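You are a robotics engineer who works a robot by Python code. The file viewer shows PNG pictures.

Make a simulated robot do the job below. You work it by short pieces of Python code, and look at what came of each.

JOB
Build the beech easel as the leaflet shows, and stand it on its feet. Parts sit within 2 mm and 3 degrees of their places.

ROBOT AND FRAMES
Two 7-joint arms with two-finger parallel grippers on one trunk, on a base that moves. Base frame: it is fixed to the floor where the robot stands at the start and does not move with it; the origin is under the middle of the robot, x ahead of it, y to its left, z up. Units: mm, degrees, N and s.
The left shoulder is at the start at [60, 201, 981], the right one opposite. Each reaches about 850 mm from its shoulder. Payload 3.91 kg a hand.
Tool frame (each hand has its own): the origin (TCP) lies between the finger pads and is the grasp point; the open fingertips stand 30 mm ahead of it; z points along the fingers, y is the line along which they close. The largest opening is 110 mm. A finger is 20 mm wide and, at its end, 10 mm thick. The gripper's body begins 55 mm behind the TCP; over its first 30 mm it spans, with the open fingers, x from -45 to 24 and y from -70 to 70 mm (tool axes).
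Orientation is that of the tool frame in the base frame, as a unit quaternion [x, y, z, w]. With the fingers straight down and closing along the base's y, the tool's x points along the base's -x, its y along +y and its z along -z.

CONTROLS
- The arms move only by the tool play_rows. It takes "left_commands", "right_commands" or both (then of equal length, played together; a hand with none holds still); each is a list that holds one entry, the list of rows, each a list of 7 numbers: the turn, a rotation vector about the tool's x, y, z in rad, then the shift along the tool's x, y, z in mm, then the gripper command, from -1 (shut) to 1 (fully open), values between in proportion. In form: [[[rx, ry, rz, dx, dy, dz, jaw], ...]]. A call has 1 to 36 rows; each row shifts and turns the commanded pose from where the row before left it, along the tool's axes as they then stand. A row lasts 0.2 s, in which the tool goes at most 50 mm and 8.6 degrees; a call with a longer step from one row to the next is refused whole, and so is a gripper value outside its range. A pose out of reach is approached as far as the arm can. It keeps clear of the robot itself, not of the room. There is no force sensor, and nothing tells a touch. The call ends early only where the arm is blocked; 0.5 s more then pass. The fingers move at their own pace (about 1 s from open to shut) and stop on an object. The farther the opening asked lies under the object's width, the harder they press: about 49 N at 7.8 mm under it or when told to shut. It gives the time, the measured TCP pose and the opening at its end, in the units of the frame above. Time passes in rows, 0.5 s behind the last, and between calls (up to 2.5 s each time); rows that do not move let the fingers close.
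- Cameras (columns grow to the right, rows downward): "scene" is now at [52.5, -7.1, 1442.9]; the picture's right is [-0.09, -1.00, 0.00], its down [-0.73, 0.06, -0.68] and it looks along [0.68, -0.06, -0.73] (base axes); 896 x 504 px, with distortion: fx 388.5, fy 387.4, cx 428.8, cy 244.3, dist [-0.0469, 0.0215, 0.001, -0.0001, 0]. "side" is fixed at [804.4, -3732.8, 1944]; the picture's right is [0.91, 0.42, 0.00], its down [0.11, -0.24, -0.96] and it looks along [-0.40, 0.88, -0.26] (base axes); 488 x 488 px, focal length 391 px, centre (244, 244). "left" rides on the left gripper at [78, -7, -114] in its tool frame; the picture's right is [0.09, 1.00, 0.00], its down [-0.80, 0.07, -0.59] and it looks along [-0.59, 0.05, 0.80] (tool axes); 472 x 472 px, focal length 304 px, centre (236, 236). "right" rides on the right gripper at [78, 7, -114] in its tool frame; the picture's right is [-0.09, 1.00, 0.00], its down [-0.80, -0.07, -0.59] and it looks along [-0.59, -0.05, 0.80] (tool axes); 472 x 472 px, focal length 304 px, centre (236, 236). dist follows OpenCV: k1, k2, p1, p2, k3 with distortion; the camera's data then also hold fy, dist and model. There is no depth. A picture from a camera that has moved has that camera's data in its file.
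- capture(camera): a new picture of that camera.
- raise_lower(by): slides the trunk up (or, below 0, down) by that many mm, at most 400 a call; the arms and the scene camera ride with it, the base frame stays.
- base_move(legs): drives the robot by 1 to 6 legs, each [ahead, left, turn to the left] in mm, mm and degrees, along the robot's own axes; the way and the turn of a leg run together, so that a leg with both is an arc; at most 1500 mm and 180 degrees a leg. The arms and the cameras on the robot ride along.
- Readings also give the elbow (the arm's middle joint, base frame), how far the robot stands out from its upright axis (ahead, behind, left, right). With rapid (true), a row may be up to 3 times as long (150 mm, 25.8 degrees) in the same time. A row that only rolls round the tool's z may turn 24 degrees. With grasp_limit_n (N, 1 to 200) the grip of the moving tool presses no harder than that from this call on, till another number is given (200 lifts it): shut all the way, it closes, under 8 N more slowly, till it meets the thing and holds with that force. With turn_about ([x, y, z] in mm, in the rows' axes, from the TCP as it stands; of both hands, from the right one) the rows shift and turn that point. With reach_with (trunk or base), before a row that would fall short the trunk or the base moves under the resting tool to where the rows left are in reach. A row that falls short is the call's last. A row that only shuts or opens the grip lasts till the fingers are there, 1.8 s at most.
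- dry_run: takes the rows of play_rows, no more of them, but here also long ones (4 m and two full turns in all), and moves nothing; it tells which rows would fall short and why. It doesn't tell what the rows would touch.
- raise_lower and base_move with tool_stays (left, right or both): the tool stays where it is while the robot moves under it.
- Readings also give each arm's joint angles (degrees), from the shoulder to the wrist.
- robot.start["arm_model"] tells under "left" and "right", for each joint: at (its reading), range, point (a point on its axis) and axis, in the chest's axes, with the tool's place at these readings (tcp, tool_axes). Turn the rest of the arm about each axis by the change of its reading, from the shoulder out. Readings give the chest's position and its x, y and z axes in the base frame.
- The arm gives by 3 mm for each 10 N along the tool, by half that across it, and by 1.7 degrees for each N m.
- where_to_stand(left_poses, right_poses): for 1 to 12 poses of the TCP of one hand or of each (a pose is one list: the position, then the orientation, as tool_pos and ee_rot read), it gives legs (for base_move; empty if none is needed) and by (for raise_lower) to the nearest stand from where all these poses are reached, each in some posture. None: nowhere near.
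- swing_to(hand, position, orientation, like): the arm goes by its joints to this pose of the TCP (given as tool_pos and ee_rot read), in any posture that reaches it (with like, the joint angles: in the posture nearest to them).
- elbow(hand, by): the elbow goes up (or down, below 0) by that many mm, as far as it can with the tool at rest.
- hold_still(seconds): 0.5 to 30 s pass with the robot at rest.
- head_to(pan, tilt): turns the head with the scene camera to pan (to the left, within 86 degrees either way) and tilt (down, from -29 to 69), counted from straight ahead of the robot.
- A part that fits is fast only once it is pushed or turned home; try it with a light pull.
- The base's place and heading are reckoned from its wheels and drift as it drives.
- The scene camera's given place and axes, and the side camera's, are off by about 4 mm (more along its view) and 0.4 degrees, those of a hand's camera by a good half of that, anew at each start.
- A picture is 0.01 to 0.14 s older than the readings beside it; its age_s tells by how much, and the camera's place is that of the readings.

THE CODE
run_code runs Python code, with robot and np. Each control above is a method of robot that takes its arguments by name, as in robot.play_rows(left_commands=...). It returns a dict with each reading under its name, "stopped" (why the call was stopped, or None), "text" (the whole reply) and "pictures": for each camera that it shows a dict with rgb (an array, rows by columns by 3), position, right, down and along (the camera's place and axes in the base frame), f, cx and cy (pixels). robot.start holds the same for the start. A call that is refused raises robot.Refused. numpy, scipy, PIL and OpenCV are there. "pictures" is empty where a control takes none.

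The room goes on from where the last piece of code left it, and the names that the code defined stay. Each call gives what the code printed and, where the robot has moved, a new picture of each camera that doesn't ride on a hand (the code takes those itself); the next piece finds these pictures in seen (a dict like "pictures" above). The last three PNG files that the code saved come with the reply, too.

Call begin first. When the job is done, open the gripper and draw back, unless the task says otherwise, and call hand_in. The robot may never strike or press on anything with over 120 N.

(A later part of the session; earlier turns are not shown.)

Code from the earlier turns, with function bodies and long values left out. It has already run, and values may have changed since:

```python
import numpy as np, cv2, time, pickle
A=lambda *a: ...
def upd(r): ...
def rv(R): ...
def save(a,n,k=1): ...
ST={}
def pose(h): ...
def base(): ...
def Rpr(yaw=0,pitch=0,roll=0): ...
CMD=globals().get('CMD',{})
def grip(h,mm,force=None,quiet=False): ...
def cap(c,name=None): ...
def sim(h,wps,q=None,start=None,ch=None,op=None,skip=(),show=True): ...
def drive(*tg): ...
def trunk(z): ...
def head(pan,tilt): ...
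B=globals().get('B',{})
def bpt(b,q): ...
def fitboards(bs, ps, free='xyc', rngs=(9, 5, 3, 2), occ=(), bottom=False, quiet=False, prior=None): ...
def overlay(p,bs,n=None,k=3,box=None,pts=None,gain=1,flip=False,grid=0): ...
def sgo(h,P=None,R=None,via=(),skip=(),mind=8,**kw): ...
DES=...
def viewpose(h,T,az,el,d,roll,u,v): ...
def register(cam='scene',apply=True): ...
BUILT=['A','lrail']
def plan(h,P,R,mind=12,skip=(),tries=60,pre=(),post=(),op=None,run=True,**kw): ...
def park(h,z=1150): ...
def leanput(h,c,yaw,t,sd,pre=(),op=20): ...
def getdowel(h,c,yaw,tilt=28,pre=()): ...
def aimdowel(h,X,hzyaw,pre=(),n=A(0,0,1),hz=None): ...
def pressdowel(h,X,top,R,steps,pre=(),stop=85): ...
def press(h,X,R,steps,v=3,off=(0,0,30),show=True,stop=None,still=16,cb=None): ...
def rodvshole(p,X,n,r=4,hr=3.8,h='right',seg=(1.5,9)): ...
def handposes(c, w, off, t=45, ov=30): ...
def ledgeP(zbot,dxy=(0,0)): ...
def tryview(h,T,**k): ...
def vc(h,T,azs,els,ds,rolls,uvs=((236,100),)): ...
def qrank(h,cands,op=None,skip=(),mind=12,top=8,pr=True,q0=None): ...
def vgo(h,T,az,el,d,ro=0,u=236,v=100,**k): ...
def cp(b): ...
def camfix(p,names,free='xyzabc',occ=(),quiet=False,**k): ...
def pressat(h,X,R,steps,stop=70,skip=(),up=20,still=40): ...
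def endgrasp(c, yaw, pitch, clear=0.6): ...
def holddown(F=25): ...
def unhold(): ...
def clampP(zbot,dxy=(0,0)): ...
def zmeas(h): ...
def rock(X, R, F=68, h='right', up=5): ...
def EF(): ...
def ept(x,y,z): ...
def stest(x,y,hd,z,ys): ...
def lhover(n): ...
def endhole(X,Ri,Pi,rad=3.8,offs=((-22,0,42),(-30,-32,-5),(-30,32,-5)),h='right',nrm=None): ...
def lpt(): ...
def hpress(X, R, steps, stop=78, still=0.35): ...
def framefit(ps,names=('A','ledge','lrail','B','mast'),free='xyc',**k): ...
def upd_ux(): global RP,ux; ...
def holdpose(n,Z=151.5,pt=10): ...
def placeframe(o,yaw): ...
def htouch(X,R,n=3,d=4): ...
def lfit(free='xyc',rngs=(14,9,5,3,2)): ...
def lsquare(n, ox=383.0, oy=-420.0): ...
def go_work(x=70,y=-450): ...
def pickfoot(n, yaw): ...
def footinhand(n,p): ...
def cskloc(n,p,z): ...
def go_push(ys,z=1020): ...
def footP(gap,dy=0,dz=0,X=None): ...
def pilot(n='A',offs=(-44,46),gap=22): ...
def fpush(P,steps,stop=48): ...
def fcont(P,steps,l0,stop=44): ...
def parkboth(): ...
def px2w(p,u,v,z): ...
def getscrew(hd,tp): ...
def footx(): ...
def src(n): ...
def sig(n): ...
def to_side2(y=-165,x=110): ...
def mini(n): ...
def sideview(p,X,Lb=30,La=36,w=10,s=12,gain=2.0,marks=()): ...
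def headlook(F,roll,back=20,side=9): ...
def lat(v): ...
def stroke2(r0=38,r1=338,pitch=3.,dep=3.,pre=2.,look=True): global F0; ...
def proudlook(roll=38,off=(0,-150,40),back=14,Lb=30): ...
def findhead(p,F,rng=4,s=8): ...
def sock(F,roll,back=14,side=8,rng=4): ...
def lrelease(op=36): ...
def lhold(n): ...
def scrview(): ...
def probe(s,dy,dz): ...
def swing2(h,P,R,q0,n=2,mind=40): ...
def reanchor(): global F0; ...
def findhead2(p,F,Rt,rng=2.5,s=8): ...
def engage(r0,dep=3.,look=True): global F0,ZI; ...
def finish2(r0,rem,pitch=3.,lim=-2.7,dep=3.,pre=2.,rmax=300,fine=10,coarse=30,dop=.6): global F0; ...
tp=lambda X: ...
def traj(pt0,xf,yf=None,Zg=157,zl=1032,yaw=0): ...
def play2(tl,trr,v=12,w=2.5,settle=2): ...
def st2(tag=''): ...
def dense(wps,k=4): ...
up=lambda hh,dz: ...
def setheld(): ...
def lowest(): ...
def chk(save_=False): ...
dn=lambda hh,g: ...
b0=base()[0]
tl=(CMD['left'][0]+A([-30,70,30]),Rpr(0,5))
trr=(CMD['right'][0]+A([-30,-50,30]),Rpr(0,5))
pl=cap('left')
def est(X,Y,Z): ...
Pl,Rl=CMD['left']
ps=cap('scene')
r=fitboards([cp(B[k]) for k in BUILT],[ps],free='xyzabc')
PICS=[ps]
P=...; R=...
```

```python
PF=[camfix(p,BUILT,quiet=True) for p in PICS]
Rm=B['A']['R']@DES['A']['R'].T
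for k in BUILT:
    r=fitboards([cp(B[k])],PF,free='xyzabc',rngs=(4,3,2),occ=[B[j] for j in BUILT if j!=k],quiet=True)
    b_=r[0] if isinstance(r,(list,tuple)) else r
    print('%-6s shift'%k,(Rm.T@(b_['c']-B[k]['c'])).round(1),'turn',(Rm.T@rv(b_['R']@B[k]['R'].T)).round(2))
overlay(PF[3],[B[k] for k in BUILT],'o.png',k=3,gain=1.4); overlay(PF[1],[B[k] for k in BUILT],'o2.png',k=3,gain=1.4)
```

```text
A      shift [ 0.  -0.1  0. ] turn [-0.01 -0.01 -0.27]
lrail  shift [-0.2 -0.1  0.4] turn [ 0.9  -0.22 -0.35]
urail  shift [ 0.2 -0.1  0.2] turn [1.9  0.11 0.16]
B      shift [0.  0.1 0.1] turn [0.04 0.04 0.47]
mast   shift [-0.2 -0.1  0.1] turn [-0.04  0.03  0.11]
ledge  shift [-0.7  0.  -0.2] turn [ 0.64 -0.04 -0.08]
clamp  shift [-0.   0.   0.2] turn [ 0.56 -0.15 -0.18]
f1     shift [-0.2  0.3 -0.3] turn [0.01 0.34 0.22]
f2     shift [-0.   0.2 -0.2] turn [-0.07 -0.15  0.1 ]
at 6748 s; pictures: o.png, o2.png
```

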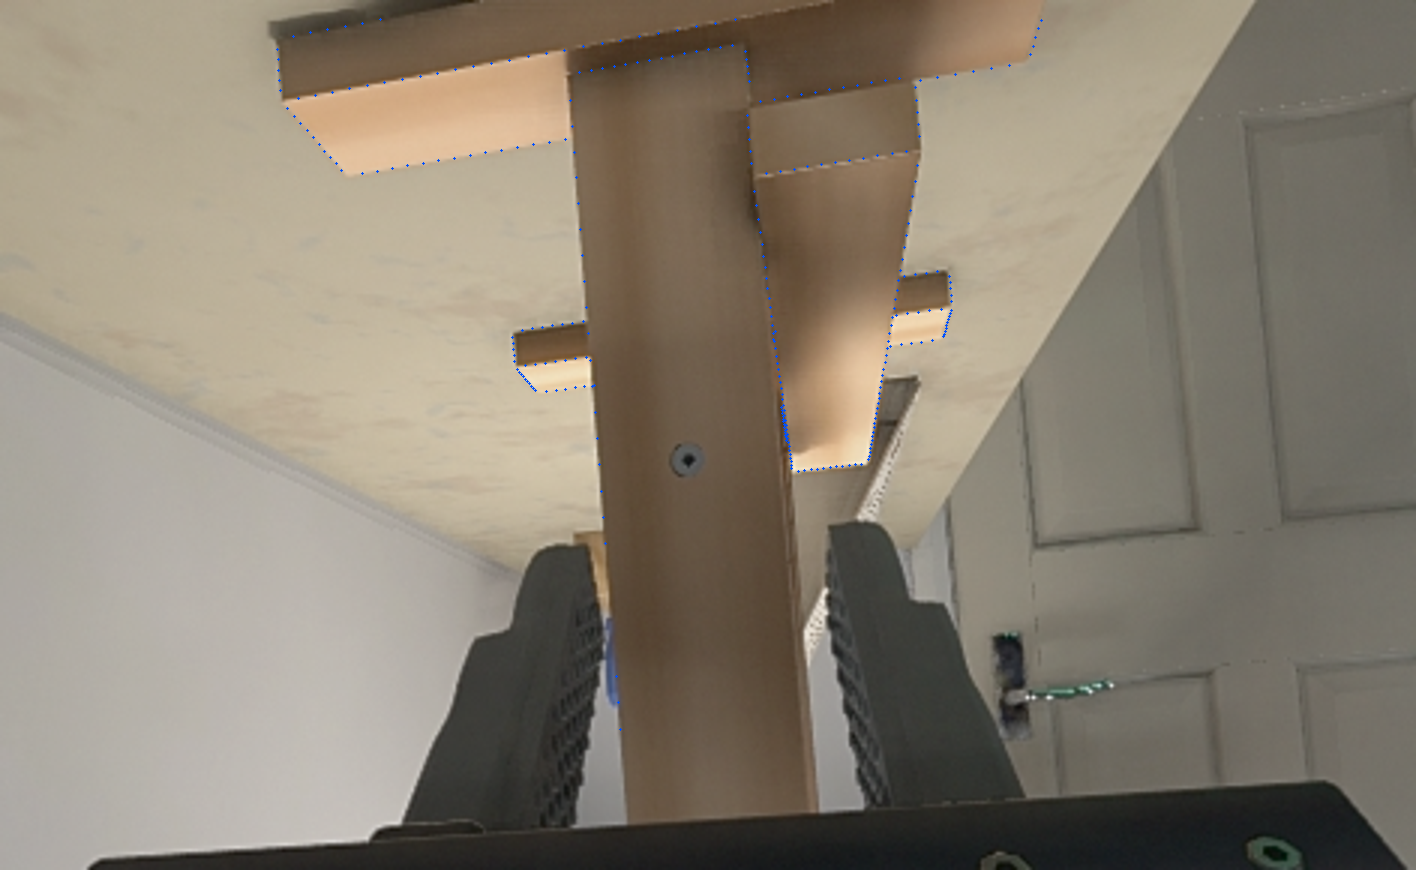

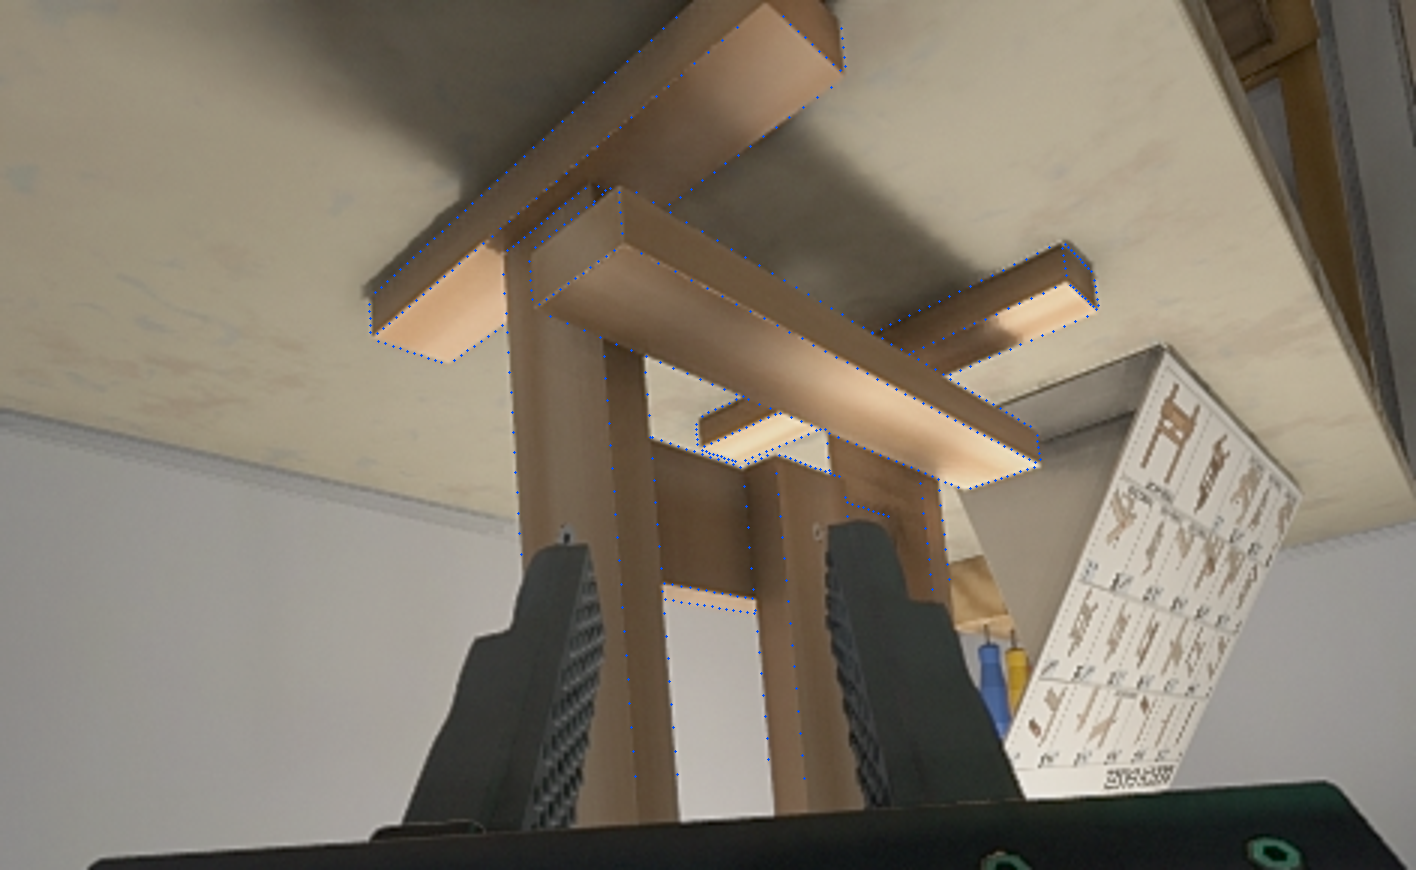

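```python
Pl,Rl=CMD['left']; sgo('left',Pl+A([-60,20,60]),Rl,quiet=True,mind=30); park('left')
drive((-150,-350,0)); trunk(1120)
grip('left',110,quiet=True); grip('right',110,quiet=True)
upd(robot.hold_still(seconds=5)); head(0,35); register()
ps=cap('scene'); r=fitboards([cp(B[k]) for k in BUILT],[ps],free='xyzabc',rngs=(14,9,5,3,2))
print([bpt(r[BUILT.index(k)],[a*118.8,0,10]).round(1) for k in ('f1','f2') for a in (-1,1)])
print(pose('left')[0],pose('right')[0],ST['left_opening'],ST['right_opening'])
save(ps['rgb'],'s.png',2)
```

```text
plan left try 0 {}
left home None [-15.1, -9.0, 7.7, 92.7, -21.3, 94.1, 18.9]
base (array([-150.6, -348.7]), np.float64(0.65), 1020.1)
register n 255 shift [ 0.84 -3.8  -0.08] med res 0.25
register n 248 shift [-0.01  0.06 -0.  ] med res 0.24
fit xyzabc [-1.51 -0.69  1.41  0.01 -0.01 -0.05] n 808 inl 0.98 c [ 609.4 -426.5  990.2] d [339.4  56.   20. ] ax [-0.005 -0.001  1.   ]
[array([ 729.2, -425.6,  801.1]), array([ 491.6, -427.2,  799.9]), array([ 730.7, -644.9,  800.9]), array([ 493.1, -646.5,  799.8])]
[ 176.308 -118.971 1300.1  ] [ 180.657 -580.597 1301.1  ] 109.6 109.8
at 6769 s; pictures: scene, side, s.png
```

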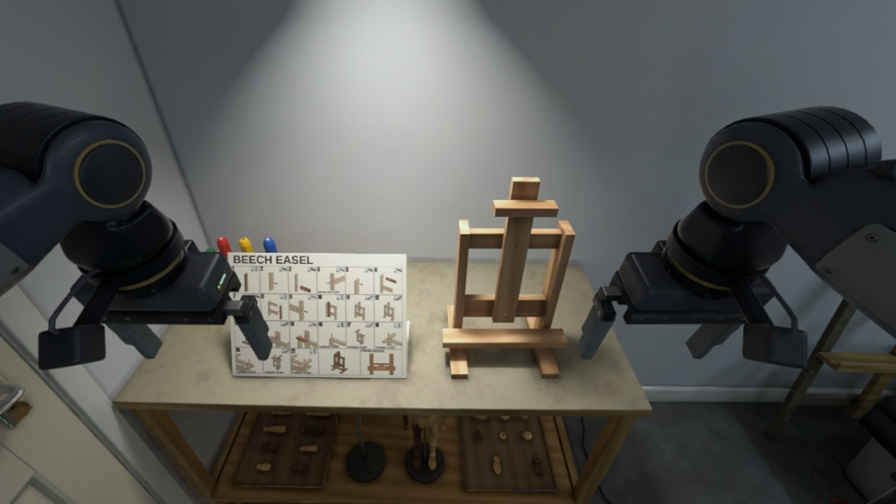

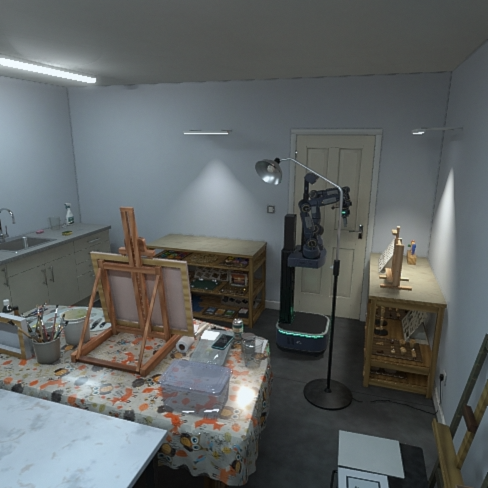

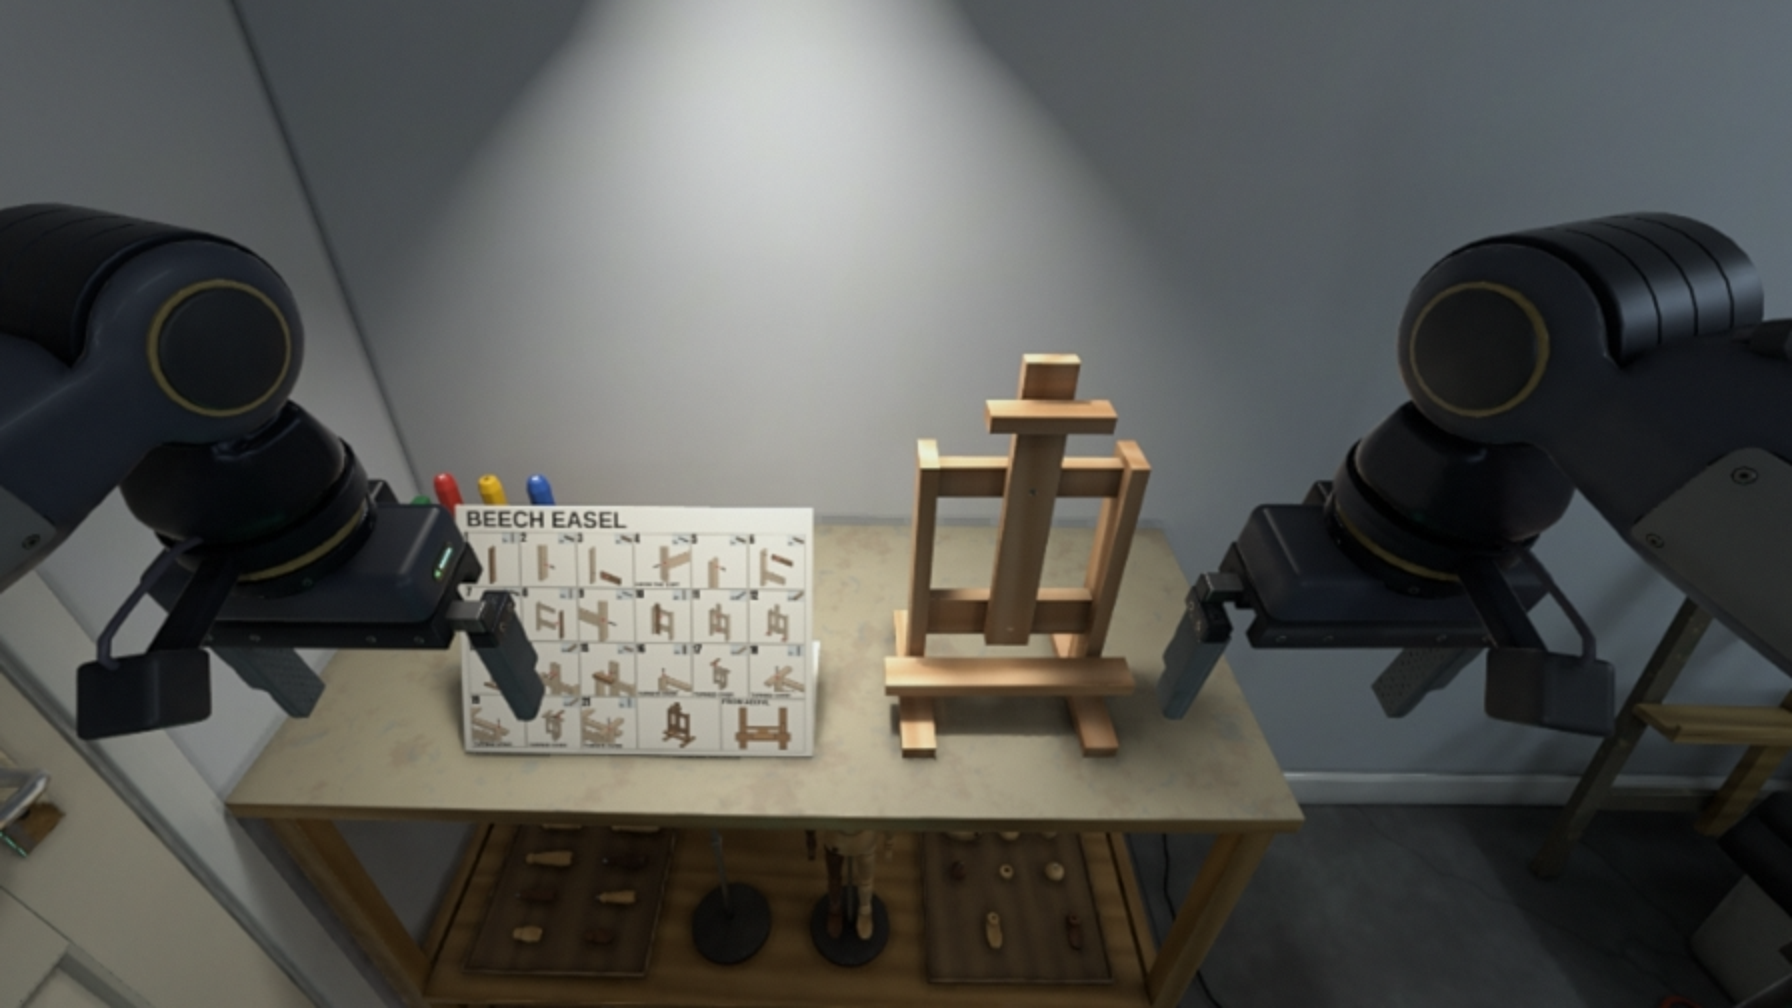

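Request:
hand_in()

```text
Handed in.
```

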